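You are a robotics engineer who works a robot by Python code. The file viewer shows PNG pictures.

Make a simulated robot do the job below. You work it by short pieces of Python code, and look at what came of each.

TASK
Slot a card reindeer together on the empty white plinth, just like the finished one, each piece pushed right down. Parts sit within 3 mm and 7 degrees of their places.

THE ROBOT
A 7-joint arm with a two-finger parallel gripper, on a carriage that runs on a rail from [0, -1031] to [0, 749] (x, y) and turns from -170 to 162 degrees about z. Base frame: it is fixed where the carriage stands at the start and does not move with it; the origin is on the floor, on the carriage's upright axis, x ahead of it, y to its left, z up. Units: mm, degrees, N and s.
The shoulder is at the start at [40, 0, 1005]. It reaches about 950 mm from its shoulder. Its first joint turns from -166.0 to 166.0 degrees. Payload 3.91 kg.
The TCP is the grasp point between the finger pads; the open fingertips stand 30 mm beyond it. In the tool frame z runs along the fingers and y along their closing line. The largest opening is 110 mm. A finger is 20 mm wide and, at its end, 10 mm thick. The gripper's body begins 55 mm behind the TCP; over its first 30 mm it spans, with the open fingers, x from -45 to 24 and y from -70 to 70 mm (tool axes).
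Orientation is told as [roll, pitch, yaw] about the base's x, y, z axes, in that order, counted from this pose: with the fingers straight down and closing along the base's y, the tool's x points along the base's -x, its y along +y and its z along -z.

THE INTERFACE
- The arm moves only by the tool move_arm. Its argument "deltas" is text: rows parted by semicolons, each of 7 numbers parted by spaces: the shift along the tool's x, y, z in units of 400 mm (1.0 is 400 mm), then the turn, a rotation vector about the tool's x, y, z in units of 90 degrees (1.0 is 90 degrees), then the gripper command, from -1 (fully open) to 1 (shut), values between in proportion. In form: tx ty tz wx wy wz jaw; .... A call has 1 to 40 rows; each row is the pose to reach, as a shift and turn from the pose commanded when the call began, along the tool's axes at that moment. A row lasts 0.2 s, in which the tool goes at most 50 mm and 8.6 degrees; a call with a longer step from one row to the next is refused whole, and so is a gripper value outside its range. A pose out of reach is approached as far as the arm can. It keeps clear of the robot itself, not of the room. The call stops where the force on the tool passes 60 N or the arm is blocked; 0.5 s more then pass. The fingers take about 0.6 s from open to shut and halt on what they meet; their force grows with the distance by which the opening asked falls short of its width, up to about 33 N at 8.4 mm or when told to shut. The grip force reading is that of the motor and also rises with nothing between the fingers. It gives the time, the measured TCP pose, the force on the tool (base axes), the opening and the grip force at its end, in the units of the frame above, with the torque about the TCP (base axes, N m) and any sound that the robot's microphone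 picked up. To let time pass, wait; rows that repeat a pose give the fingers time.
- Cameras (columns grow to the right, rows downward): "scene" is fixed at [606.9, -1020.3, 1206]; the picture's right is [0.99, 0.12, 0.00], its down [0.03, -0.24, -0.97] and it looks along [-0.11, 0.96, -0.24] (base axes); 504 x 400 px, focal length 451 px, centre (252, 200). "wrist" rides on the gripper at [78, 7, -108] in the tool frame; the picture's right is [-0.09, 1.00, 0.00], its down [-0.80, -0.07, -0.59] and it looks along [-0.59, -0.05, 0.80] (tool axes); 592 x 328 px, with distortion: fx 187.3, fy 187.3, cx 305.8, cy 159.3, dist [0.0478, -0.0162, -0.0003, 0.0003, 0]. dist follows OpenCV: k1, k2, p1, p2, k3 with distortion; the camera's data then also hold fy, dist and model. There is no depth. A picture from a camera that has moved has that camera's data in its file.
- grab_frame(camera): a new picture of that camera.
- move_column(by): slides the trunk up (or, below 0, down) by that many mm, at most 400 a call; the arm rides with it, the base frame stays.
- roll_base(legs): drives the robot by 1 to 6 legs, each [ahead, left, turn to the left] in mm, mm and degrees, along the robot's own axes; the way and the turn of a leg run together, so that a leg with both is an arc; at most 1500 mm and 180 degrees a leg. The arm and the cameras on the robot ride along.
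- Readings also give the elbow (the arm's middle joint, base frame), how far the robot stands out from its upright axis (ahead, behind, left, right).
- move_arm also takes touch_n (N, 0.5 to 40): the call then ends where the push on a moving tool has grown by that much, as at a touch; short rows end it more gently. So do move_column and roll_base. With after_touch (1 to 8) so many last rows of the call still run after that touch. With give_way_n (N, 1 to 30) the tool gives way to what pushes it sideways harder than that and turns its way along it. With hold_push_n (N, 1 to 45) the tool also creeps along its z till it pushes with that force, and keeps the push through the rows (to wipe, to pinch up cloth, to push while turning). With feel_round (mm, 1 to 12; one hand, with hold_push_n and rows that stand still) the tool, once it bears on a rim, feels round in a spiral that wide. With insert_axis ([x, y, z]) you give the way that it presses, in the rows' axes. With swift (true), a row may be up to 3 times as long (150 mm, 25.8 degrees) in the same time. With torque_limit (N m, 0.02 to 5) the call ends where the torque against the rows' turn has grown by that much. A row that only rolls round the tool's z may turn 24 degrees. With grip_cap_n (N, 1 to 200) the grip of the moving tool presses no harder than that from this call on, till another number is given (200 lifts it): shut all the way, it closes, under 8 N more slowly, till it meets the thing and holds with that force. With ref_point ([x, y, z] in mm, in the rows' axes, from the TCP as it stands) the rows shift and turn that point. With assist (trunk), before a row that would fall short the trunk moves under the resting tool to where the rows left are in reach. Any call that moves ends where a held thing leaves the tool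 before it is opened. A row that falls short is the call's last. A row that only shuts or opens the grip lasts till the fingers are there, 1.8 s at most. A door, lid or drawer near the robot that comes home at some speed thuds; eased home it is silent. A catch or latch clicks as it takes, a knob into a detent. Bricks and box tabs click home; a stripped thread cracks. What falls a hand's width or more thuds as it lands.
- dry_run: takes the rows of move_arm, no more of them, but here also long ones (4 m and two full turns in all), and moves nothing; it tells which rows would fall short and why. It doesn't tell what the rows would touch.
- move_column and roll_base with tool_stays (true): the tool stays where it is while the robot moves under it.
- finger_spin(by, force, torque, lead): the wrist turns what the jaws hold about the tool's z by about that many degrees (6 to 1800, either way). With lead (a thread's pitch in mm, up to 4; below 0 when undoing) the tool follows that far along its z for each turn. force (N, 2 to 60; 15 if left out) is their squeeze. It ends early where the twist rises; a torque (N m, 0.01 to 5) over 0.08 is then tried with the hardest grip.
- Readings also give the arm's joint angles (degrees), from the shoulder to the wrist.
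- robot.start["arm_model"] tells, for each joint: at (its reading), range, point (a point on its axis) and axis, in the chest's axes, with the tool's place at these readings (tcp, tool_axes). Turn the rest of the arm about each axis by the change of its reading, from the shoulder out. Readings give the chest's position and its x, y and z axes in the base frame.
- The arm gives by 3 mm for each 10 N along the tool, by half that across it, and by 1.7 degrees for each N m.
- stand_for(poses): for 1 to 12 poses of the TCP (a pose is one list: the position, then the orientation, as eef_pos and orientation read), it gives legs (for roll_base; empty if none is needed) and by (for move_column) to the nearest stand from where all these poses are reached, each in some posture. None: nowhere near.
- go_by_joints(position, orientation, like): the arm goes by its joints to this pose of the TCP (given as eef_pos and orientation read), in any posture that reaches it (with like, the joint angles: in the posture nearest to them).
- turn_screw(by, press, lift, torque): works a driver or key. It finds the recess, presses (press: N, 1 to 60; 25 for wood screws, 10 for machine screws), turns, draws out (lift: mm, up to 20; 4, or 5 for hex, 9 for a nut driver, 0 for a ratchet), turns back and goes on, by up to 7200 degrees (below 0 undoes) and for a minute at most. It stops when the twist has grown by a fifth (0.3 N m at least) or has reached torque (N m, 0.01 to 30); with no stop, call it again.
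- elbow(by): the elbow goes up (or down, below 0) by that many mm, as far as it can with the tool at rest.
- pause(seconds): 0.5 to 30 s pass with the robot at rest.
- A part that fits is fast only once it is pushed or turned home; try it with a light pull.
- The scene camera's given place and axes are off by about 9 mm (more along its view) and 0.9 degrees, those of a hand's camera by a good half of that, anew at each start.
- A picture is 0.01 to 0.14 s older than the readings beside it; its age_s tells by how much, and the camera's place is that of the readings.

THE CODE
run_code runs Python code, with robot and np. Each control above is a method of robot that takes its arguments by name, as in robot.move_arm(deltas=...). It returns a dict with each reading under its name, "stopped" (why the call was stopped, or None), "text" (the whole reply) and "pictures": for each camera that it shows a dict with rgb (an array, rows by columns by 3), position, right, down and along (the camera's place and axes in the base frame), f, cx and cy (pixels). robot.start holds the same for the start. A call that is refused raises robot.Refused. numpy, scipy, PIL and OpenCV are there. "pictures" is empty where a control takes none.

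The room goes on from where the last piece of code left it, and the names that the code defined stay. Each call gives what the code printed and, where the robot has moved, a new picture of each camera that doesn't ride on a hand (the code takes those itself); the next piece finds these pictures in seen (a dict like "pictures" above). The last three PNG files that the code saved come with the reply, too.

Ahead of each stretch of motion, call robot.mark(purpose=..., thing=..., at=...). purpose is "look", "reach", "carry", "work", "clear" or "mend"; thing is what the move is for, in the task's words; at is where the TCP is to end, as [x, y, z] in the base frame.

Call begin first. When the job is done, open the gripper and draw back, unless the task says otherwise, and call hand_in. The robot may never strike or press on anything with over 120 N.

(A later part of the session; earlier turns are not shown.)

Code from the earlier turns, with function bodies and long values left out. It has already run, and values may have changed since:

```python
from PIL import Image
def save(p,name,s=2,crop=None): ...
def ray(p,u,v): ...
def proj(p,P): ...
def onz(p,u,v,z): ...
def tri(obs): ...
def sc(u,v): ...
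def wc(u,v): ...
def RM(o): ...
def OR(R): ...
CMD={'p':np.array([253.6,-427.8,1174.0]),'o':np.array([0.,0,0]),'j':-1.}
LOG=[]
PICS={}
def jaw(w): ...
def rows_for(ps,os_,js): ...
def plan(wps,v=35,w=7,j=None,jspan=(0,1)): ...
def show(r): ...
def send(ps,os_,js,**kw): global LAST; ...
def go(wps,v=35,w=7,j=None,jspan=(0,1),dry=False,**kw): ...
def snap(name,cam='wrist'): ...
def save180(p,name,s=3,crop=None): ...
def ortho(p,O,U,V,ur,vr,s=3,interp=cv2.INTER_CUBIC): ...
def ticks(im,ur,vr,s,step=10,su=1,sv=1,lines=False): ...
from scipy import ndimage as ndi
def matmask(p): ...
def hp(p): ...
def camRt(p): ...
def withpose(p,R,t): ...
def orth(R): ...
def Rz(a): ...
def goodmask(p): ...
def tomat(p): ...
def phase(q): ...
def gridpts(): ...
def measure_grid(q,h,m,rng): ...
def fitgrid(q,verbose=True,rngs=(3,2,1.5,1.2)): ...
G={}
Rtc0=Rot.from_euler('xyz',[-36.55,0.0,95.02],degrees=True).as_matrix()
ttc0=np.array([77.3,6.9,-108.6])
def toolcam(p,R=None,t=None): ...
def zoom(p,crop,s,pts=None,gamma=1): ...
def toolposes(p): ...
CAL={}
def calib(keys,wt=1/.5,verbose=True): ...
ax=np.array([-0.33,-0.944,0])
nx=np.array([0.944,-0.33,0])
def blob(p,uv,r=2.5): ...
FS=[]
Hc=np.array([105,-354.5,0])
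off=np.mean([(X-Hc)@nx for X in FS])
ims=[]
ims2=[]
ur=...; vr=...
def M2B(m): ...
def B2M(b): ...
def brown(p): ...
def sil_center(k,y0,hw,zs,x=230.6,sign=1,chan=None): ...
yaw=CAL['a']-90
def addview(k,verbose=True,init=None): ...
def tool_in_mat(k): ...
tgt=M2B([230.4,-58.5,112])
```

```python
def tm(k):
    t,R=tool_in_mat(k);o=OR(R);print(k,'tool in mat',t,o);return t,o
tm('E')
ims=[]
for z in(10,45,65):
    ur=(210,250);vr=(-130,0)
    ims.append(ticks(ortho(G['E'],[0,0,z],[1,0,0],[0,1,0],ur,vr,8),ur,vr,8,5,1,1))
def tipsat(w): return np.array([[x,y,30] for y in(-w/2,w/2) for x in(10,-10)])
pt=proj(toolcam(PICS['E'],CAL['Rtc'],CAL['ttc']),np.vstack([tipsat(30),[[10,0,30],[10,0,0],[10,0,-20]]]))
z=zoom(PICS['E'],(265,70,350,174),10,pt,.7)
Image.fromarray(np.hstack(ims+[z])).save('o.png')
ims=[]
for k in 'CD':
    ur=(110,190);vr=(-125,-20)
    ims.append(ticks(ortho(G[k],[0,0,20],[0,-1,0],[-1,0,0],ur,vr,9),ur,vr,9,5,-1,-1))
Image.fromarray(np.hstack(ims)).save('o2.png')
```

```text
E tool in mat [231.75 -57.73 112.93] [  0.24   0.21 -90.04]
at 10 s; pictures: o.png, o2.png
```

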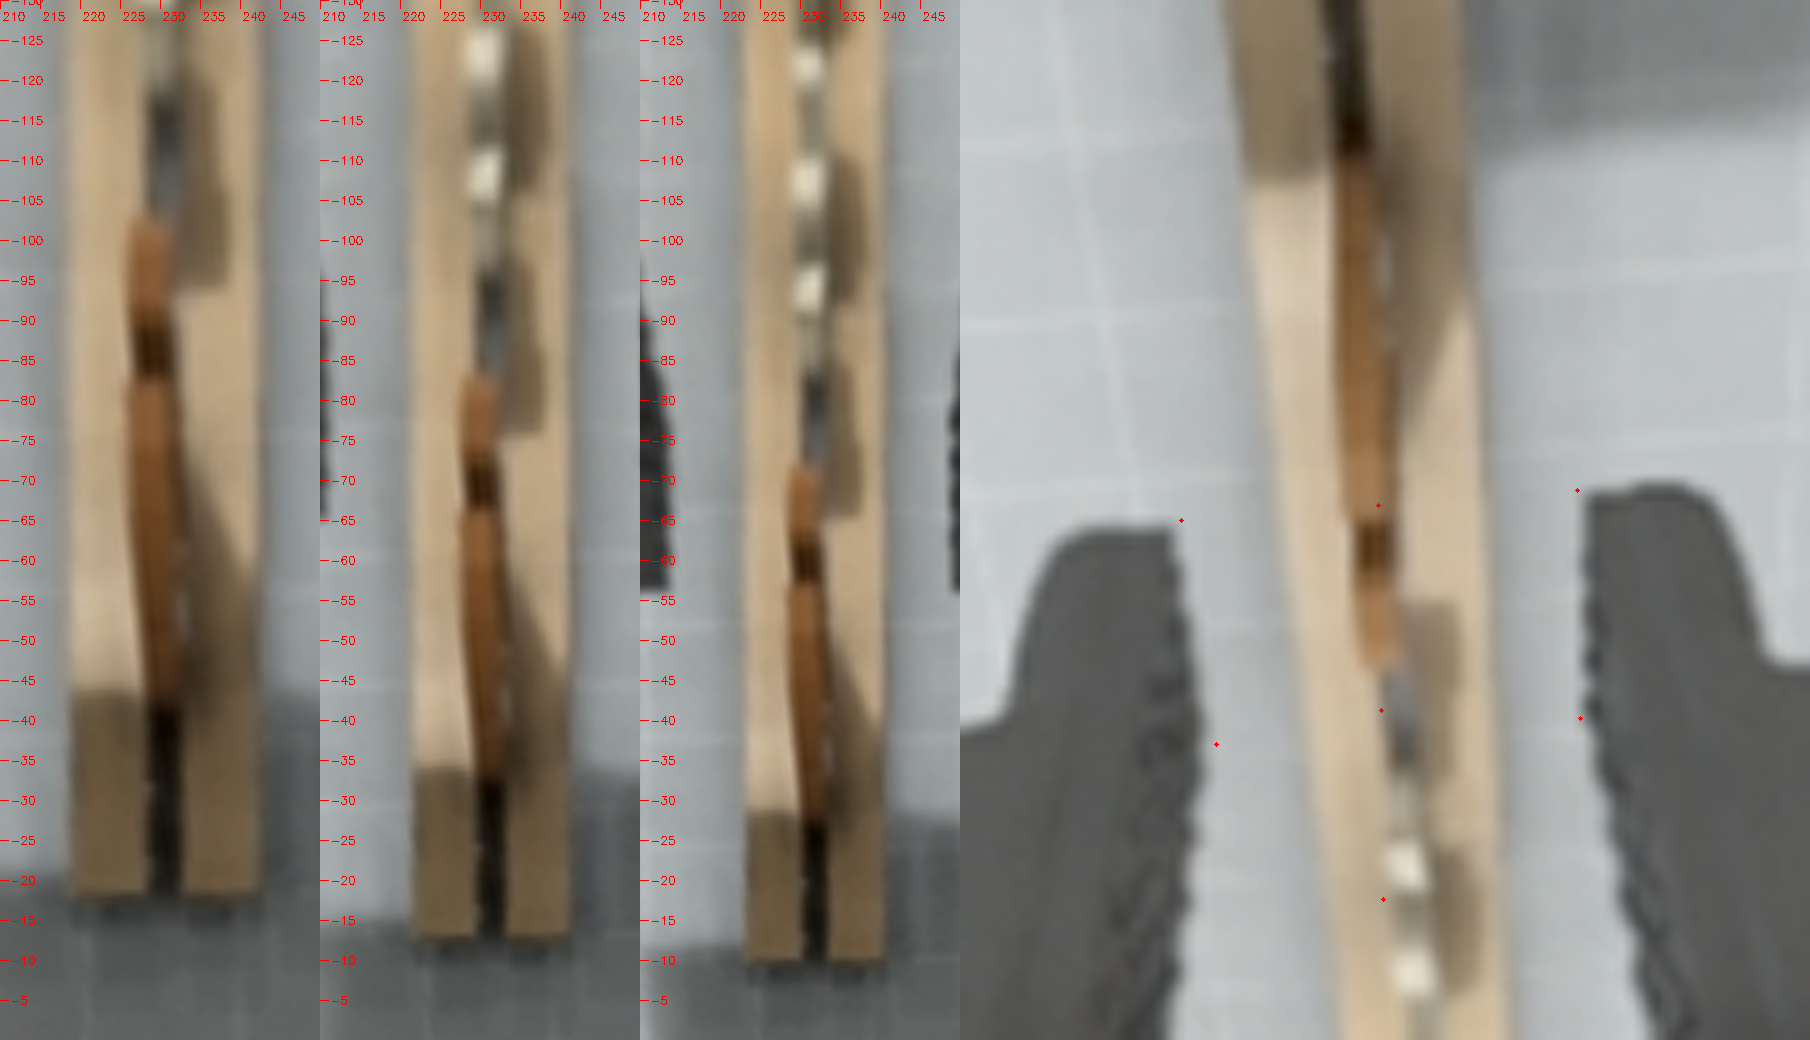

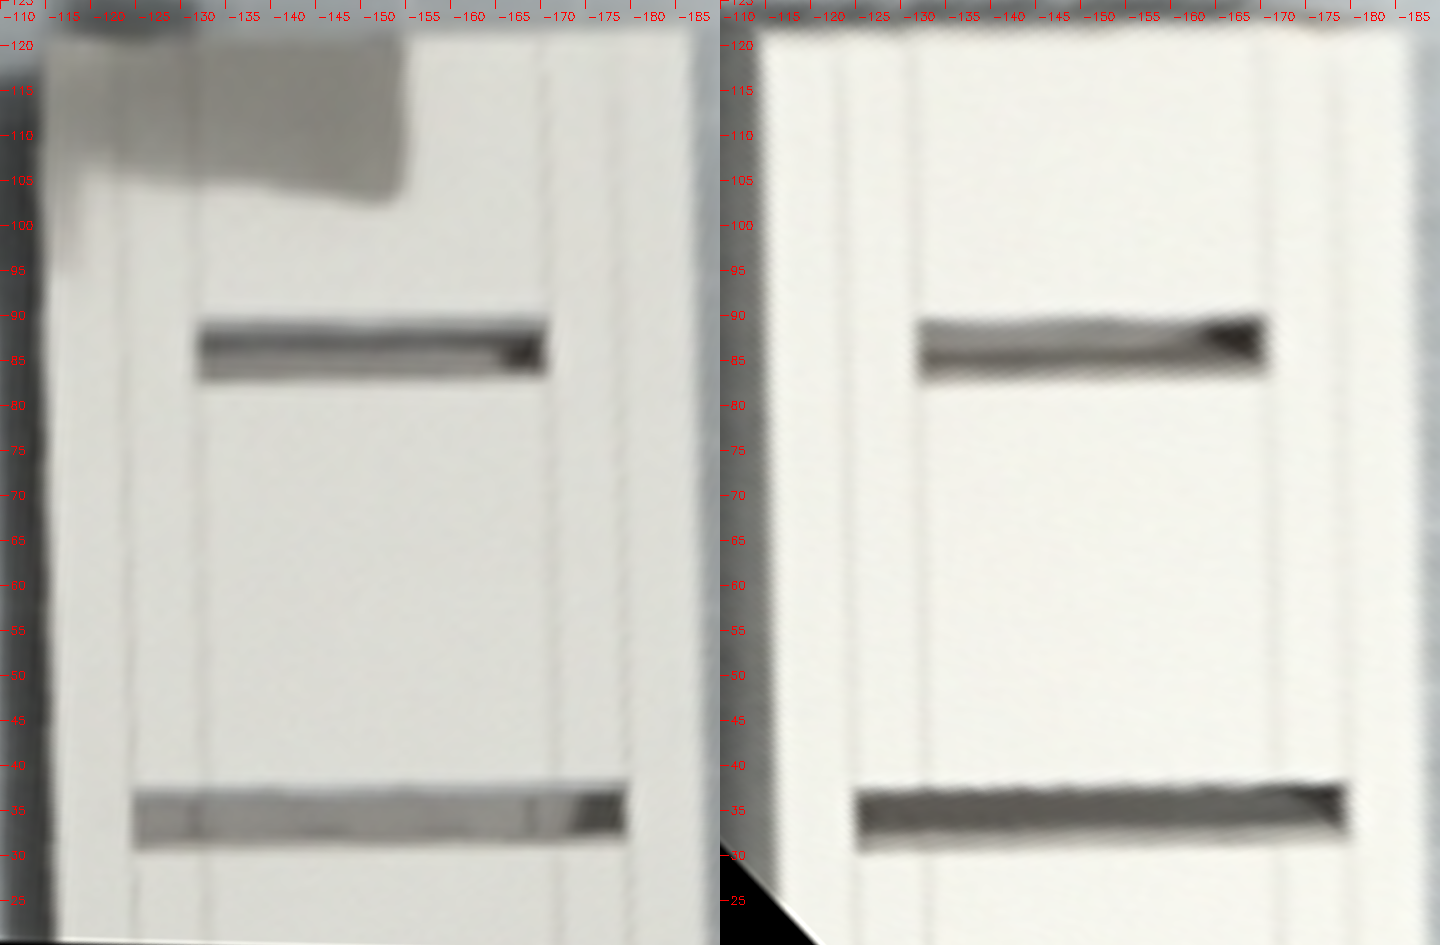

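```python
yaw=CAL['a']-90
go([(M2B([230.2,-58.8,62]),[0,0,yaw])],v=20,j=jaw(16))
addview('F');tm('F')
pt=proj(toolcam(PICS['F'],CAL['Rtc'],CAL['ttc']),np.vstack([tipsat(16),[[10,0,30],[10,0,0],[10,0,-20]]]))
Image.fromarray(zoom(PICS['F'],(245,70,370,185),8,pt,.7)).save('o.png')
```

```text
t 11.1 pos [574.7, -50.6, 918.5] ori [0.0, 0.2, -93.3] F [0.3, -0.1, -0.5] T [0.02, 0.02, -0.04] open 15.8 gf 0.0 stopped None
  >> joints allow a turn about the tool's z of: [130.0, -300.0]
349 med res 0.101 sd [0.17 0.1  0.06 0.09 0.16 0.12] pos [234.92  11.03 163.97]
shift [ 0.49 -0.46 -0.93]
F tool in mat [230.83 -59.19  61.94] [  0.03   0.21 -90.13]
at 11 s; pictures: scene, o.png
```

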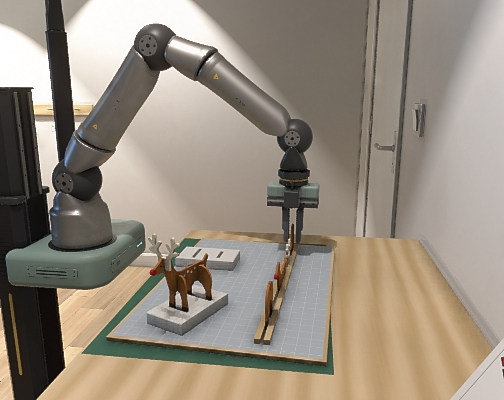

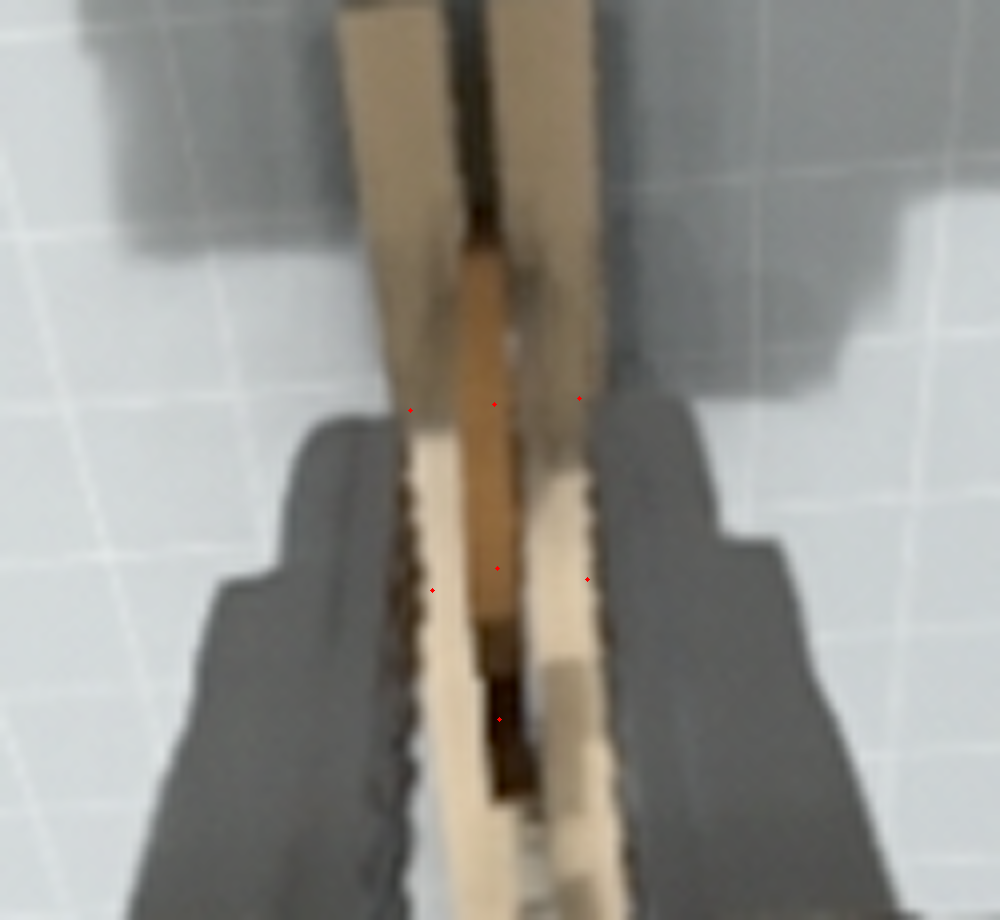

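```python
def grip(j,n=1,**kw): return send([CMD['p'].copy()]*n,[CMD['o'].copy()]*n,[j]*n,**kw)
grip(1.0)
addview('F2');tF,oF=tm('F2')
robot.mark(purpose='carry',thing='front legs',at=list(M2B([86.3,-151.3,72])))
go([(CMD['p']+[0,0,28],CMD['o'])],v=14)
addview('F3');tm('F3')
pt=proj(toolcam(PICS['F'],CAL['Rtc'],CAL['ttc']),np.vstack([tipsat(4),[[18,-2,62],[18,2,62],[10,0,0],[10,0,-20]]]))
Image.fromarray(np.hstack([zoom(PICS[k],(255,70,360,185),8,pt,.7) for k in('F2','F3')])).save('o.png')
```

```text
t 11.7 pos [574.5, -50.1, 918.7] ori [0.0, 0.2, -93.3] F [0.2, -0.7, 0.2] T [0.01, 0.02, -0.02] open 3.5 gf 33.0 stopped None
  >> mean force: [0.17, -0.29, -0.09]
  >> joints allow a turn about the tool's z of: [130.0, -300.0]
369 med res 0.1 sd [0.17 0.09 0.06 0.09 0.15 0.11] pos [234.81  11.44 164.05]
shift [ 0.55 -0.54 -1.  ]
F2 tool in mat [230.68 -58.78  62.02] [  0.01   0.21 -90.15]
t 12.7 pos [576.4, -51.7, 946.5] ori [0.0, 0.2, -93.3] F [-0.6, 0.3, -0.7] T [0.03, 0.0, 0.01] open 3.5 gf 33.1 stopped None
  >> joints allow a turn about the tool's z of: [130.0, -300.0]
383 med res 0.1 sd [0.19 0.12 0.07 0.13 0.19 0.14] pos [234.89  10.4  192.16]
shift [-1.1  -0.16 -0.96]
F3 tool in mat [230.65 -59.7   90.06] [ -0.04   0.28 -90.17]
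at 13 s; pictures: scene, o.png
```

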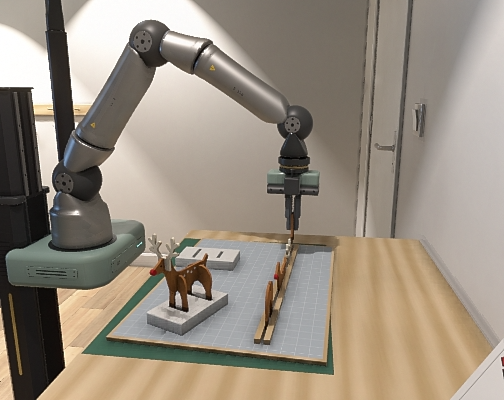

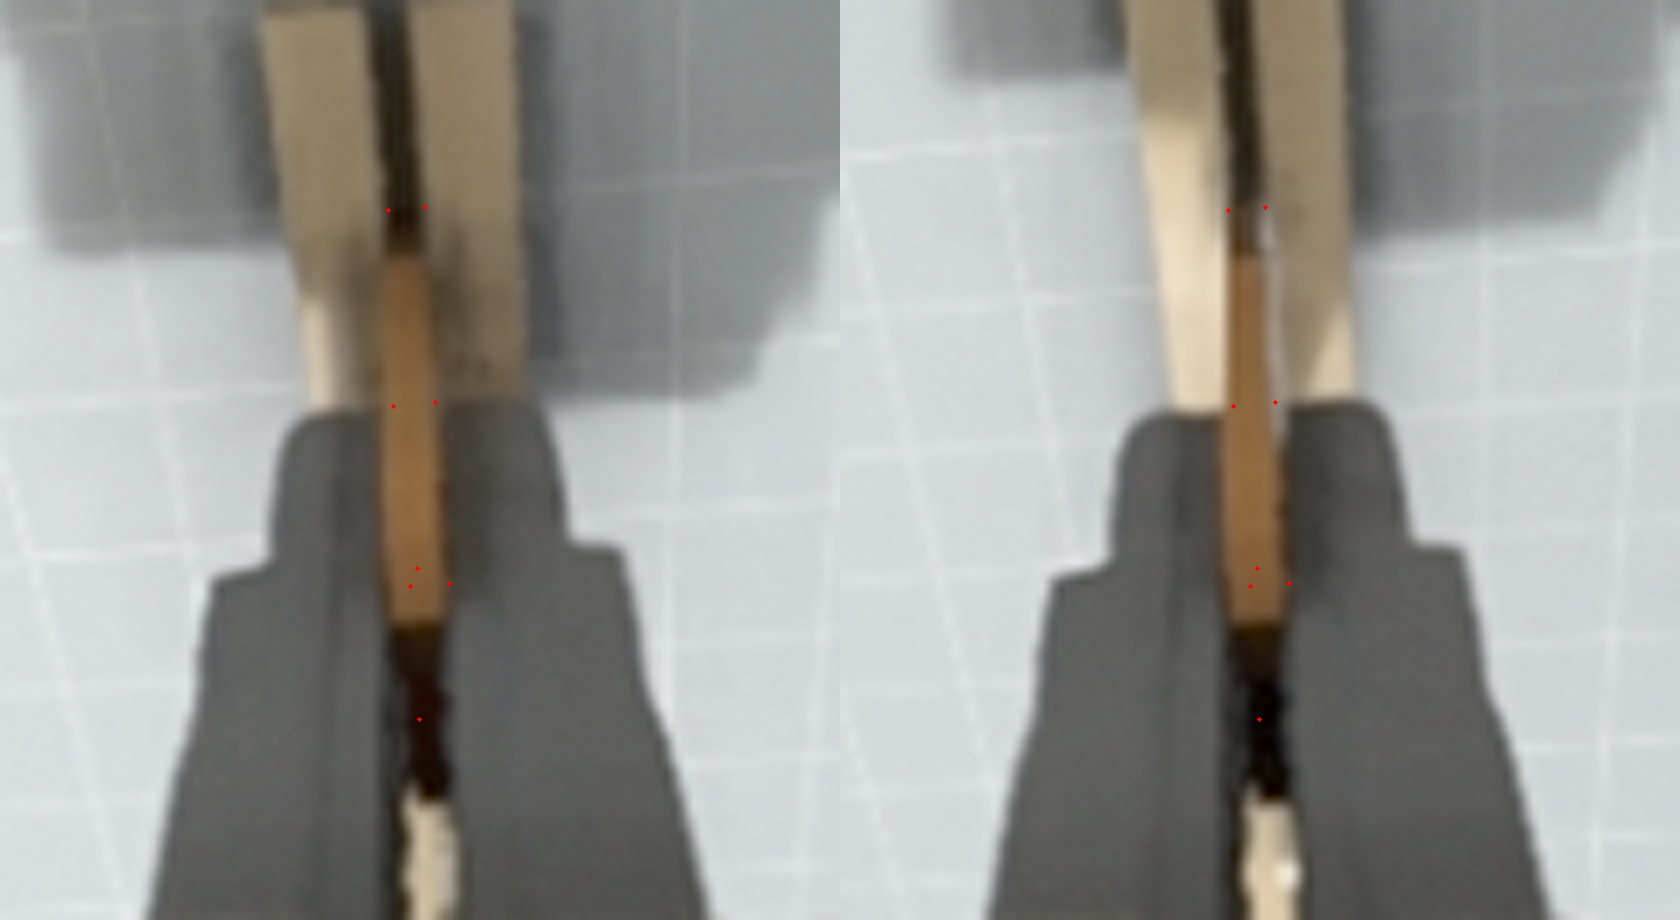

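```python
PA=1.1
yawP=CAL['a']-90+PA
go([(M2B([160,-104,99]),[0,-0.1,yaw+.5]),(M2B([86.3,-151.3,86]),[0,-0.2,yawP])],v=30)
addview('H');tm('H')
def slotpts(c,L,w,z=20):
    return np.array([np.r_[c,z]+Rz(PA)@[sx*w/2,sy*L/2,0] for sx in(-1,1) for sy in(-1,1)])
pt=np.vstack([proj(G['H'],slotpts([86.3,-151.3],39.3,6.7)),proj(G['H'],slotpts([34.3,-152.3],55,6.7))])
Image.fromarray(zoom(PICS['H'],(215,60,360,185),8,pt,1)).save('o.png')
```

```text
t 14.8 pos [426.4, -134.7, 942.6] ori [0.0, -0.3, -92.3] F [-0.4, 0.0, -0.4] T [0.0, -0.01, 0.01] open 3.5 gf 32.8 stopped None
  >> joints allow a turn about the tool's z of: [110.0, -300.0]
317 med res 0.1 sd [0.14 0.11 0.05 0.12 0.14 0.1 ] pos [ 89.73 -80.07 188.14]
shift [ 0.24 -0.83 -0.76]
H tool in mat [  86.44 -151.42   86.87] [ -0.16  -0.4  -89.23]
at 15 s; pictures: scene, o.png
```

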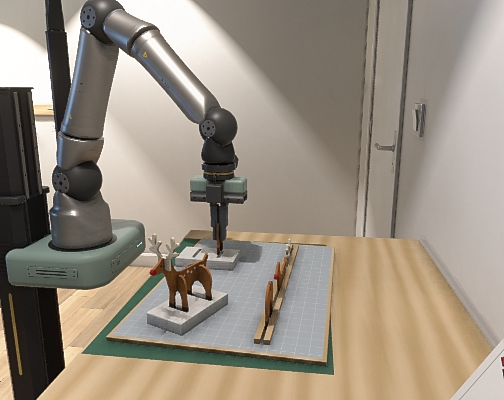

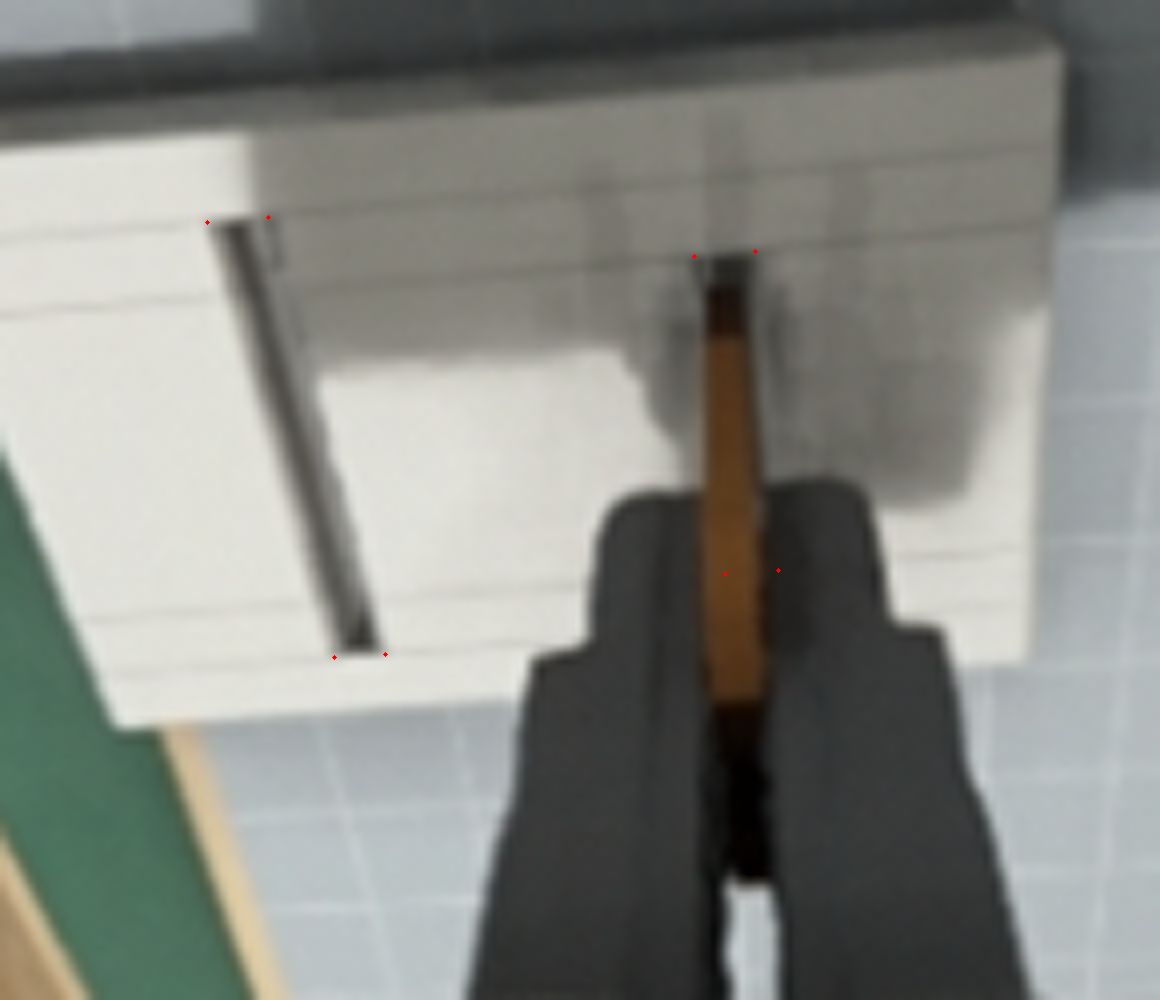

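```python
def line(d,step,j=None,**kw):
    d=np.array(d,float);n=max(1,int(np.ceil(np.linalg.norm(d)/step)))
    return send([CMD['p']+d*(i+1)/n for i in range(n)],[CMD['o'].copy()]*n,[CMD['j'] if j is None else j]*n,**kw)
line([-0.2,0,-17],2.5,touch_n=6)
addview('H2');tm('H2')
Image.fromarray(zoom(PICS['H2'],(215,60,360,185),8,None,1)).save('o.png')
```

```text
t 16.3 pos [425.8, -134.3, 935.4] ori [-0.1, -0.2, -92.3] F [0.2, -0.1, -0.8] T [0.03, -0.02, -0.01] open 3.5 gf 33.4 stopped stopped in row 5: the force on the tool changed by as much as was asked; the commanded pose now lies on the row's line, as far along as the tool got
  >> joints allow a turn about the tool's z of: [110.0, -300.0]
  >> stopped in row 5: the force on the tool changed by as much as was asked; the commanded pose now lies on the row's line, as far along as the tool got
307 med res 0.099 sd [0.14 0.11 0.05 0.12 0.13 0.1 ] pos [ 89.62 -80.06 181.5 ]
shift [ 0.19 -1.03 -0.41]
H2 tool in mat [  86.31 -151.43   80.24] [ -0.17  -0.4  -89.23]
at 16 s; pictures: scene, o.png
```

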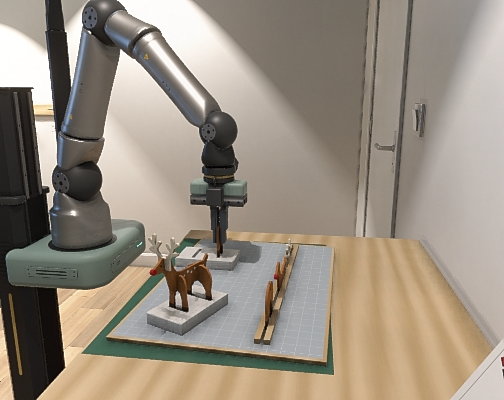

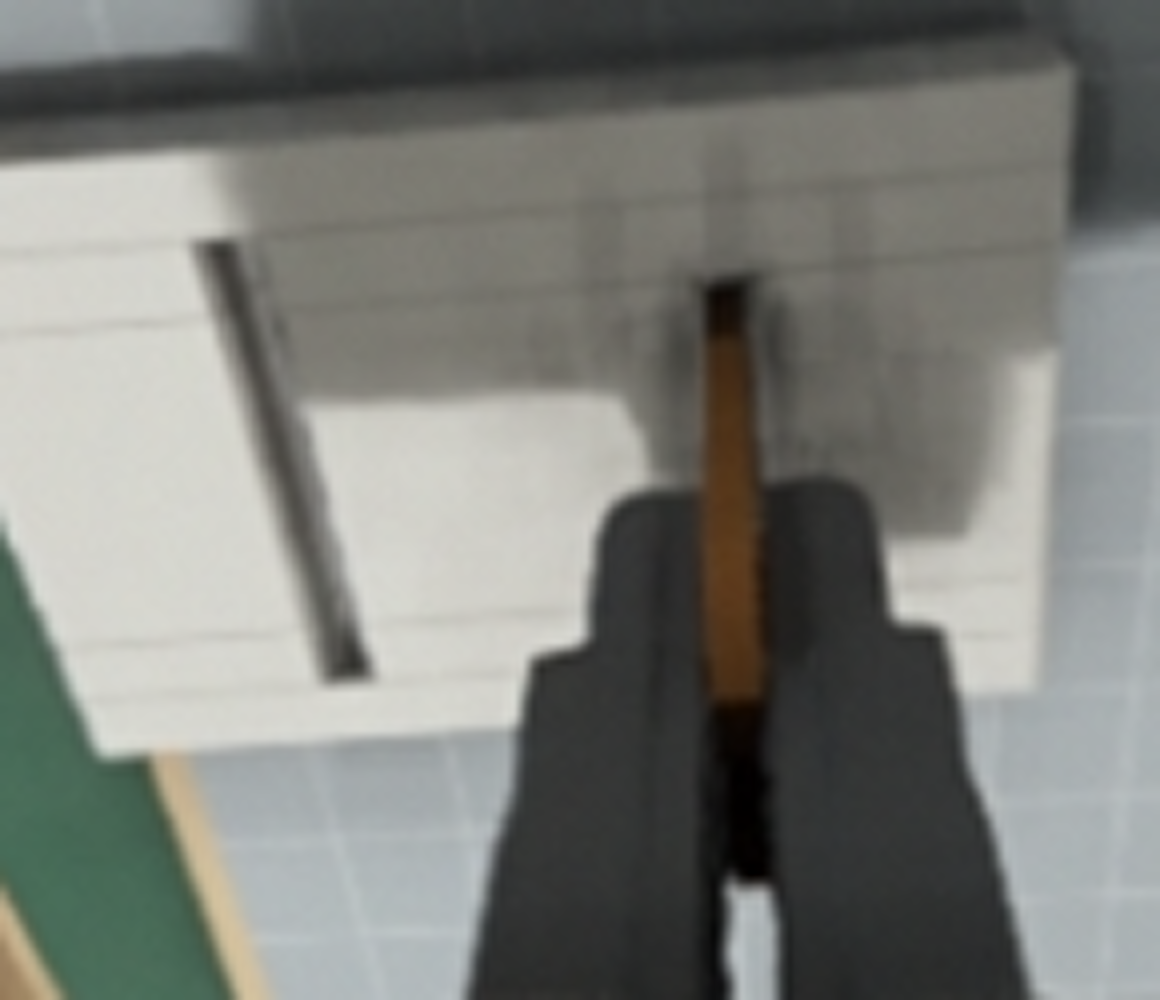

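```python
prev=LOG[-2][0];CMD['p']=np.array([prev['p'][0]-0.08,prev['p'][1],prev['p'][2]-6.6]);CMD['o']=prev['o'].copy()
def send(ps,os_,js,**kw):
    global LAST
    p0=CMD['p'].copy()
    r=robot.move_arm(deltas=rows_for(ps,os_,js),**kw);LAST=r
    if r['stopped'] or 'hold_push_n' in kw:
        m=np.array(r['eef_pos'],float);d=np.array(ps[-1])-p0
        d=d/np.linalg.norm(d) if np.linalg.norm(d)>1e-6 else np.array([0,0,-1.])
        CMD['p']=p0+d*((m-p0)@d);CMD['o']=np.array(os_[-1],float)
    else:
        CMD['p']=np.array(ps[-1],float);CMD['o']=np.array(os_[-1],float)
    CMD['j']=float(js[-1]);LOG.append(({k:np.copy(v) for k,v in CMD.items()},r));show(r);return r
robot.mark(purpose='work',thing='front legs: press into the plinth slot',at=list(M2B([86.3,-151.3,72])))
line([0,0,-12],1.5,touch_n=18)
addview('H3');tm('H3')
Image.fromarray(zoom(PICS['H3'],(215,60,360,185),8,None,1)).save('o.png')
```

```text
t 18.1 pos [426.4, -134.4, 927.5] ori [0.0, -0.1, -92.3] F [-0.4, 0.9, 9.3] T [0.17, 0.01, 0.02] open 3.5 gf 32.5 stopped None
  >> joints allow a turn about the tool's z of: [160.0, -300.0]
291 med res 0.101 sd [0.13 0.11 0.05 0.11 0.12 0.1 ] pos [ 89.82 -80.62 173.44]
shift [ 0.75 -0.74 -0.11]
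H3 tool in mat [  86.69 -151.6    71.91] [ -0.12  -0.18 -89.16]
at 18 s; pictures: scene, o.png
```

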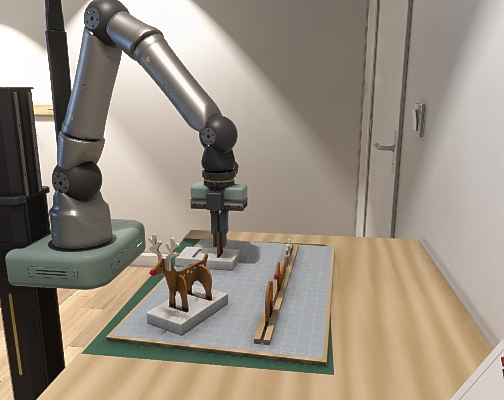

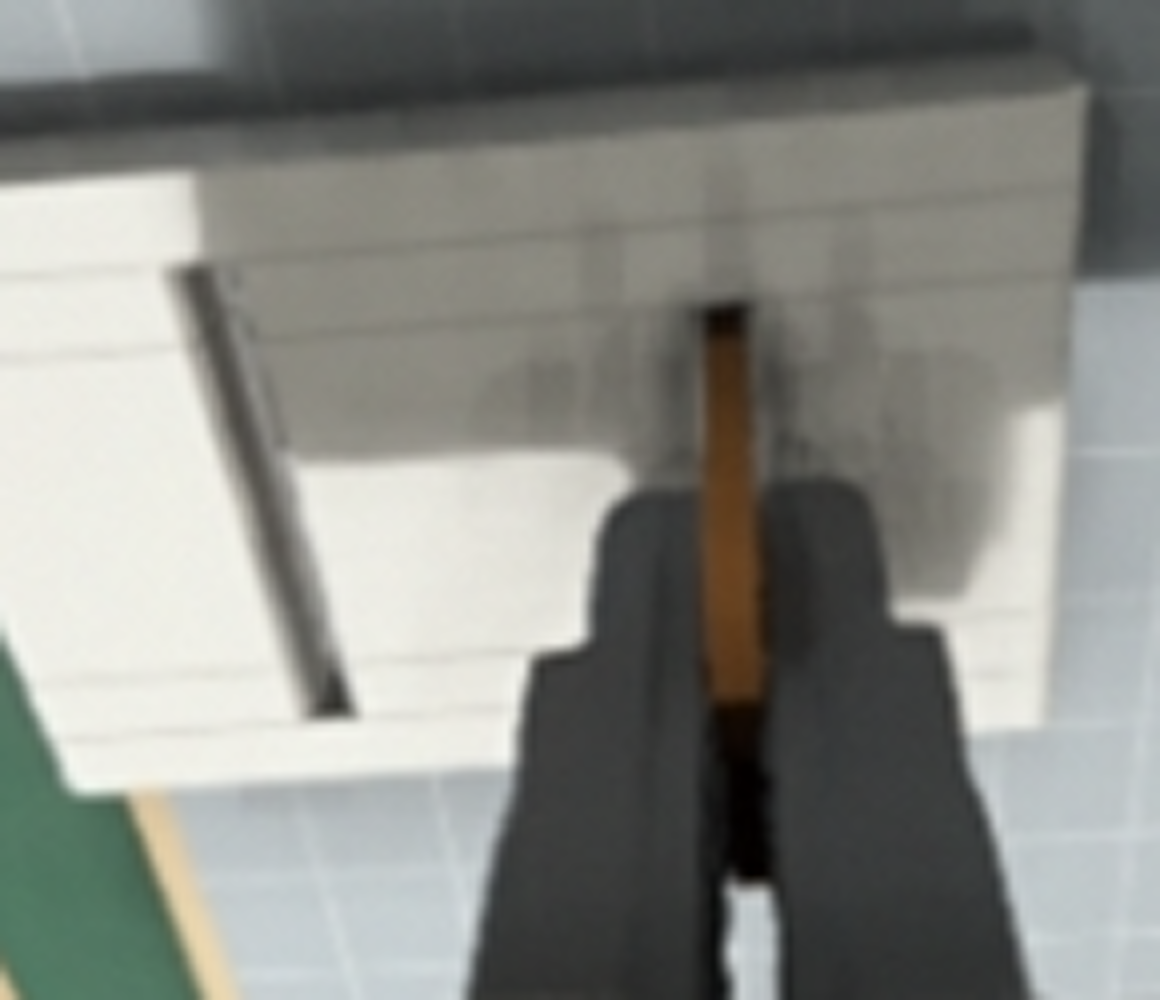

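```python
line([0,0,-3],1.5,touch_n=18)
addview('H4');tm('H4')
```

```text
t 18.7 pos [426.4, -134.5, 927.4] ori [0.0, 0.0, -92.2] F [-1.8, 0.4, 16.3] T [0.29, 0.09, 0.03] open 3.5 gf 33.1 stopped None
  >> joints allow a turn about the tool's z of: [160.0, -300.0]
292 med res 0.099 sd [0.13 0.11 0.05 0.11 0.12 0.1 ] pos [ 89.76 -80.89 173.54]
shift [ 0.76 -0.72 -0.07]
H4 tool in mat [  86.7  -151.7    71.88] [ -0.09  -0.08 -89.14]
at 19 s; pictures: scene
```

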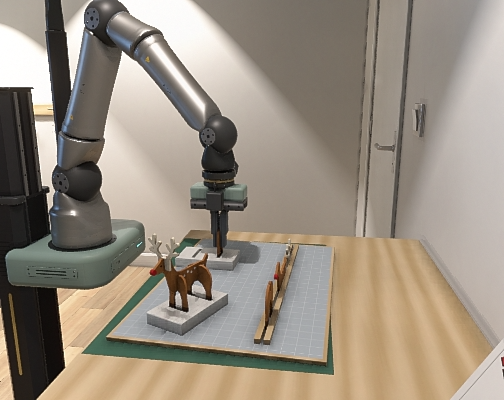

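```python
line([0,0,7.5],2.5)
addview('H5');tm('H5');print(B2M(CMD['p']))
```

```text
t 19.6 pos [426.4, -135.6, 928.1] ori [-0.2, -0.3, -92.3] F [0.1, 0.8, -0.2] T [0.07, -0.02, -0.04] open 3.5 gf 32.6 stopped None
  >> joints allow a turn about the tool's z of: [160.0, -300.0]
285 med res 0.101 sd [0.13 0.11 0.05 0.11 0.12 0.09] pos [ 89.98 -80.2  174.08]
shift [ 0.89 -0.09  0.13]
H5 tool in mat [  86.67 -151.46   72.75] [ -0.17  -0.34 -89.22]
[  86.24 -151.3    71.9 ]
at 20 s; pictures: scene
```

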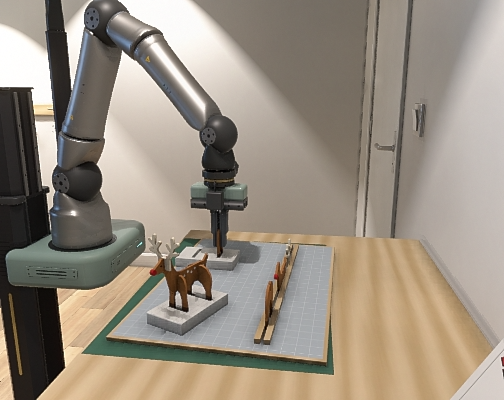

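```python
line([0,0,-2.2],2.5)
robot.mark(purpose='clear',thing='front legs',at=list(M2B([86.3,-151.3,120])))
grip(jaw(20))
addview('H6');tm('H6')
robot.mark(purpose='reach',thing='hind legs',at=list(M2B([230.3,-384.2,62])))
go([(M2B([86.3,-151.3,108]),[0,0,yawP]),(M2B([100,-172,128]),[0,0,yawP]),(M2B([218,-362,124]),[0,0,yaw]),(M2B([230.3,-384.2,106]),[0,0,yaw])],v=32,j=jaw(24))
addview('I');tm('I')
Image.fromarray(zoom(PICS['H6'],(215,60,360,185),8,None,1)).save('o.png')
ims=[]
for z in(10,45,66):
    ur=(210,250);vr=(-430,-300)
    ims.append(ticks(ortho(G['I'],[0,0,z],[1,0,0],[0,1,0],ur,vr,8),ur,vr,8,5,1,1))
Image.fromarray(np.hstack(ims)).save('o2.png')
```

```text
t 20.1 pos [426.6, -135.8, 927.6] ori [-0.2, -0.2, -92.3] F [-0.8, 1.9, 2.1] T [0.13, 0.05, -0.05] open 3.5 gf 33.1 stopped None
  >> joints allow a turn about the tool's z of: [160.0, -300.0]
t 20.7 pos [426.7, -135.7, 926.1] ori [-0.2, 0.0, -91.8] F [0.0, 0.9, 0.3] T [0.01, 0.0, 0.05] open 19.8 gf 0.1 stopped None
  >> mean force: [0.17, 1.47, 0.61]
  >> joints allow a turn about the tool's z of: [160.0, -300.0]
264 med res 0.1 sd [0.13 0.12 0.05 0.11 0.12 0.1 ] pos [ 89.82 -81.76 172.8 ]
shift [ 0.57 -0.69 -0.08]
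H6 tool in mat [  87.03 -152.78   71.28] [ -0.24  -0.19 -88.71]
t 24.0 pos [556.5, -374.3, 963.5] ori [0.0, 0.1, -93.2] F [0.9, 0.0, -0.1] T [0.01, 0.01, 0.02] open 23.8 gf 0.1 stopped None
  >> joints allow a turn about the tool's z of: [130.0, -250.0]
218 med res 0.099 sd [0.32 0.19 0.06 0.21 0.35 0.17] pos [ 235.53 -313.03  208.76]
shift [ 1.8  -0.63 -0.22]
I tool in mat [ 231.66 -383.52  106.91] [  0.07   0.07 -90.02]
at 24 s; pictures: scene, o.png, o2.png
```

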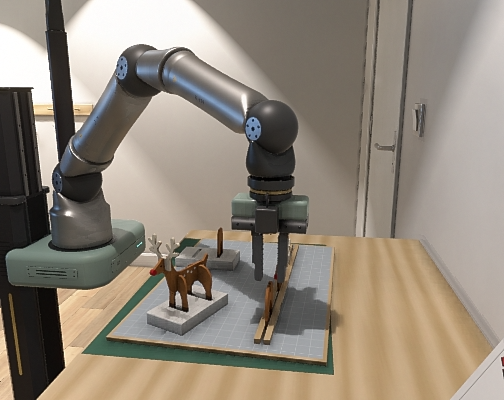

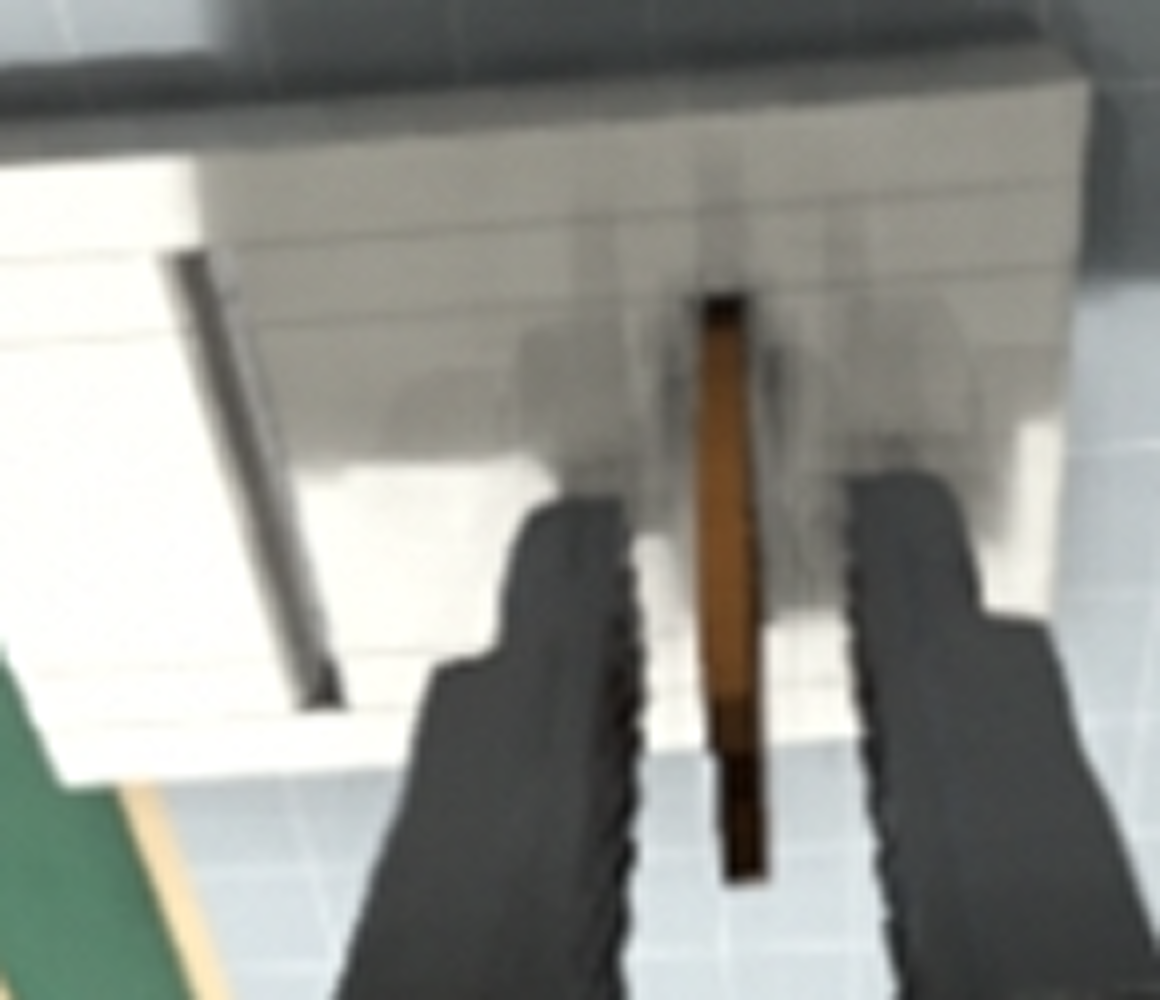

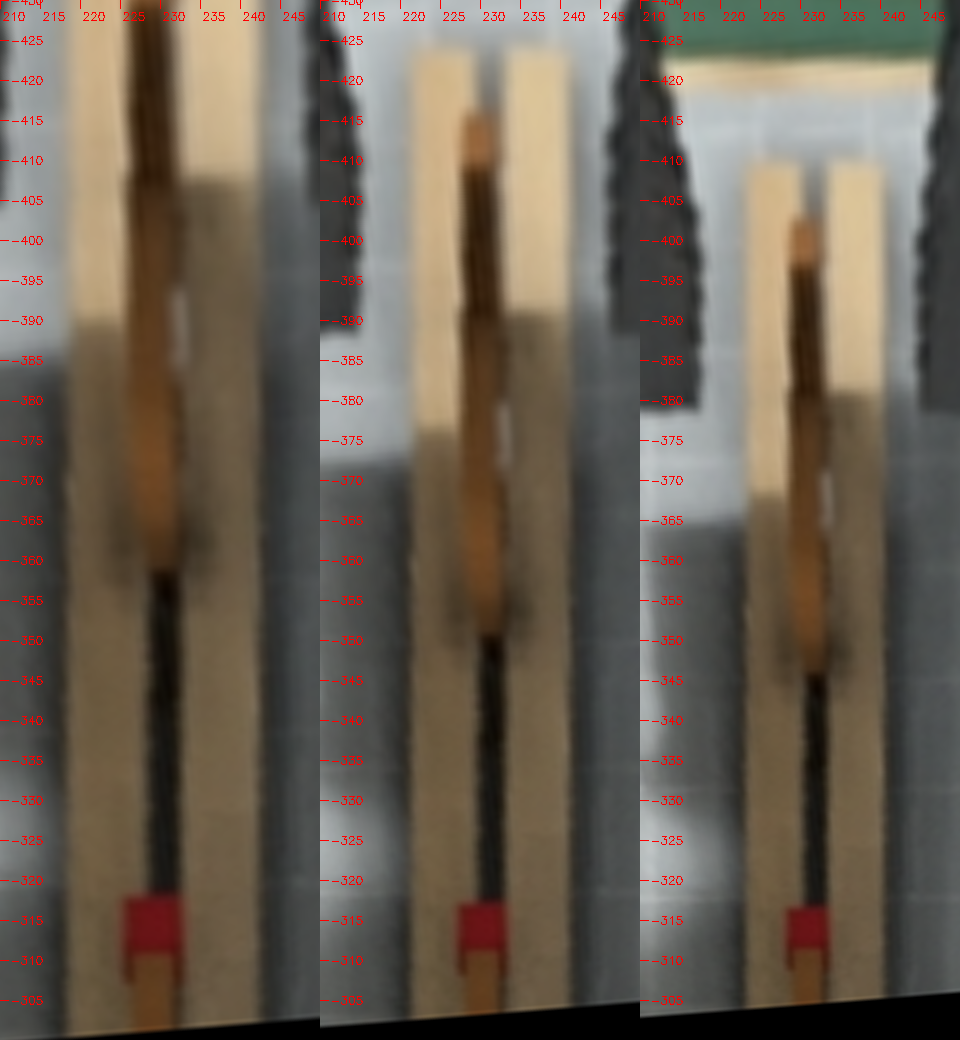

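```python
go([(M2B([229.5,-384.4,62]),[0,0,yaw])],v=20,j=jaw(14))
addview('J');t,o=tm('J')
if abs(t[0]-230.3)<0.9:
    grip(1.0);addview('J2');tm('J2')
pt=proj(toolcam(PICS['F'],CAL['Rtc'],CAL['ttc']),np.vstack([[[26.5,-2,52],[26.5,2,52],[10,0,0],[10,0,-20]]]))
Image.fromarray(np.hstack([zoom(PICS[k],(255,60,360,185),8,pt,.7) for k in('J','J2') if k in PICS])).save('o.png')
```

```text
t 25.0 pos [557.0, -375.3, 919.8] ori [0.0, 0.1, -93.2] F [-0.9, -0.4, 0.9] T [0.0, 0.03, 0.01] open 13.8 gf 0.1 stopped None
  >> joints allow a turn about the tool's z of: [140.0, -250.0]
213 med res 0.099 sd [0.2  0.13 0.05 0.12 0.17 0.11] pos [ 235.33 -313.57  165.41]
shift [ 1.9   0.24 -0.28]
J tool in mat [ 231.35 -383.87   63.43] [  0.03   0.17 -90.06]
at 25 s; pictures: scene, o.png
```

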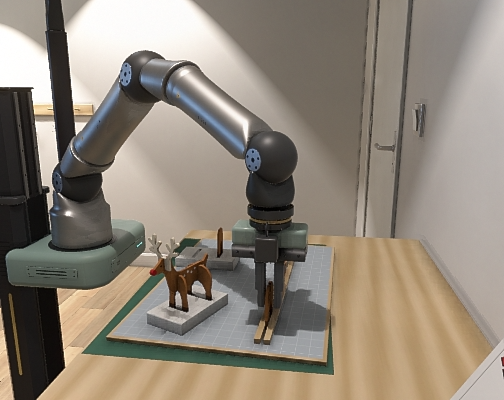

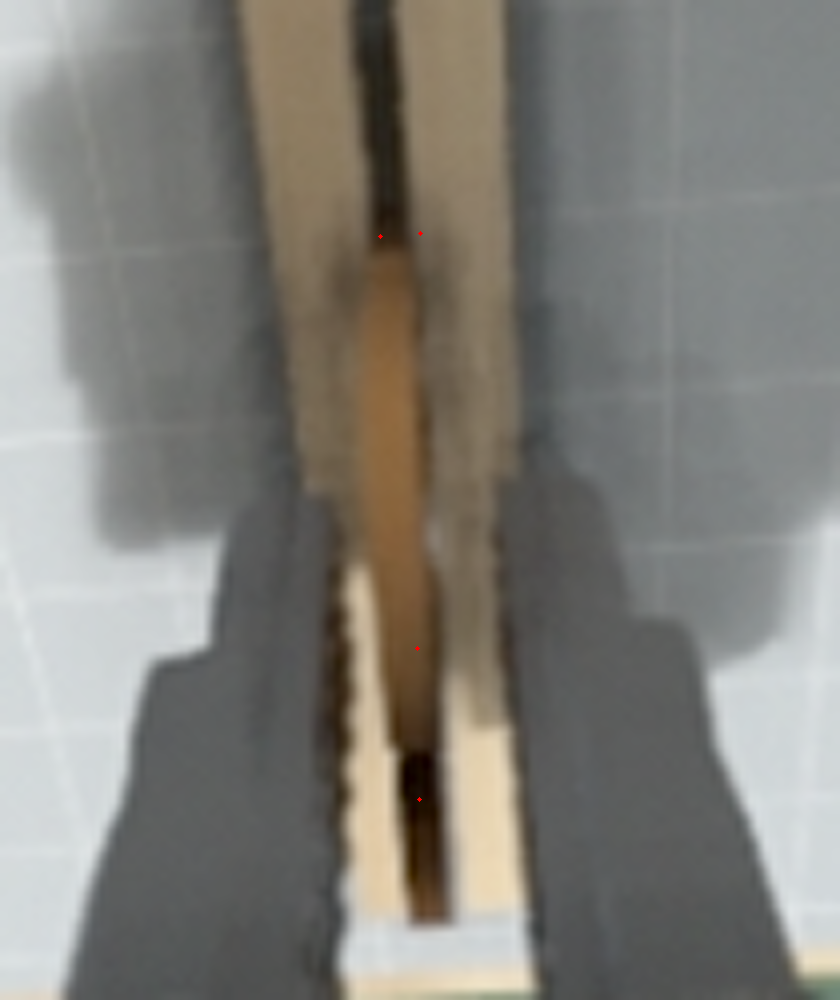

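```python
p1=CMD['p']+CAL['Q']@[-1.0,-0.2,-0.6]
send([p1,p1,p1],[CMD['o'].copy()]*3,[jaw(10),1,1])
addview('J2');tJ,oJ=tm('J2')
robot.mark(purpose='carry',thing='hind legs',at=list(M2B([34.3,-152.3,72])))
go([(CMD['p']+[0,0,30],CMD['o'])],v=14)
addview('J3');tm('J3')
pt=proj(toolcam(PICS['F'],CAL['Rtc'],CAL['ttc']),np.vstack([[[26.5,-2,tJ[2]],[26.5,2,tJ[2]],[10,0,0],[10,0,-20]]]))
Image.fromarray(np.hstack([zoom(PICS[k],(255,60,360,185),8,pt,.7) for k in('J2','J3') if k in PICS])).save('o.png')
```

```text
t 25.6 pos [554.8, -375.1, 917.6] ori [0.0, 0.1, -93.2] F [-0.5, 1.1, -0.2] T [0.03, -0.03, 0.0] open 3.4 gf 32.8 stopped None
  >> mean force: [0.13, 0.52, -0.17]
  >> joints allow a turn about the tool's z of: [140.0, -250.0]
226 med res 0.099 sd [0.19 0.13 0.05 0.12 0.17 0.11] pos [ 234.33 -313.8   164.44]
shift [2.38 0.28 0.04]
J2 tool in mat [ 230.39 -384.09   62.45] [  0.06   0.18 -90.06]
t 26.7 pos [556.2, -375.5, 948.1] ori [0.0, 0.1, -93.2] F [0.2, 0.3, 0.0] T [0.01, -0.01, -0.01] open 3.4 gf 32.8 stopped None
  >> joints allow a turn about the tool's z of: [140.0, -250.0]
237 med res 0.097 sd [0.25 0.16 0.05 0.17 0.25 0.14] pos [ 234.48 -314.35  194.56]
shift [ 0.84  0.   -0.37]
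J3 tool in mat [ 230.53 -384.71   92.62] [  0.04   0.14 -90.05]
at 27 s; pictures: scene, o.png
```

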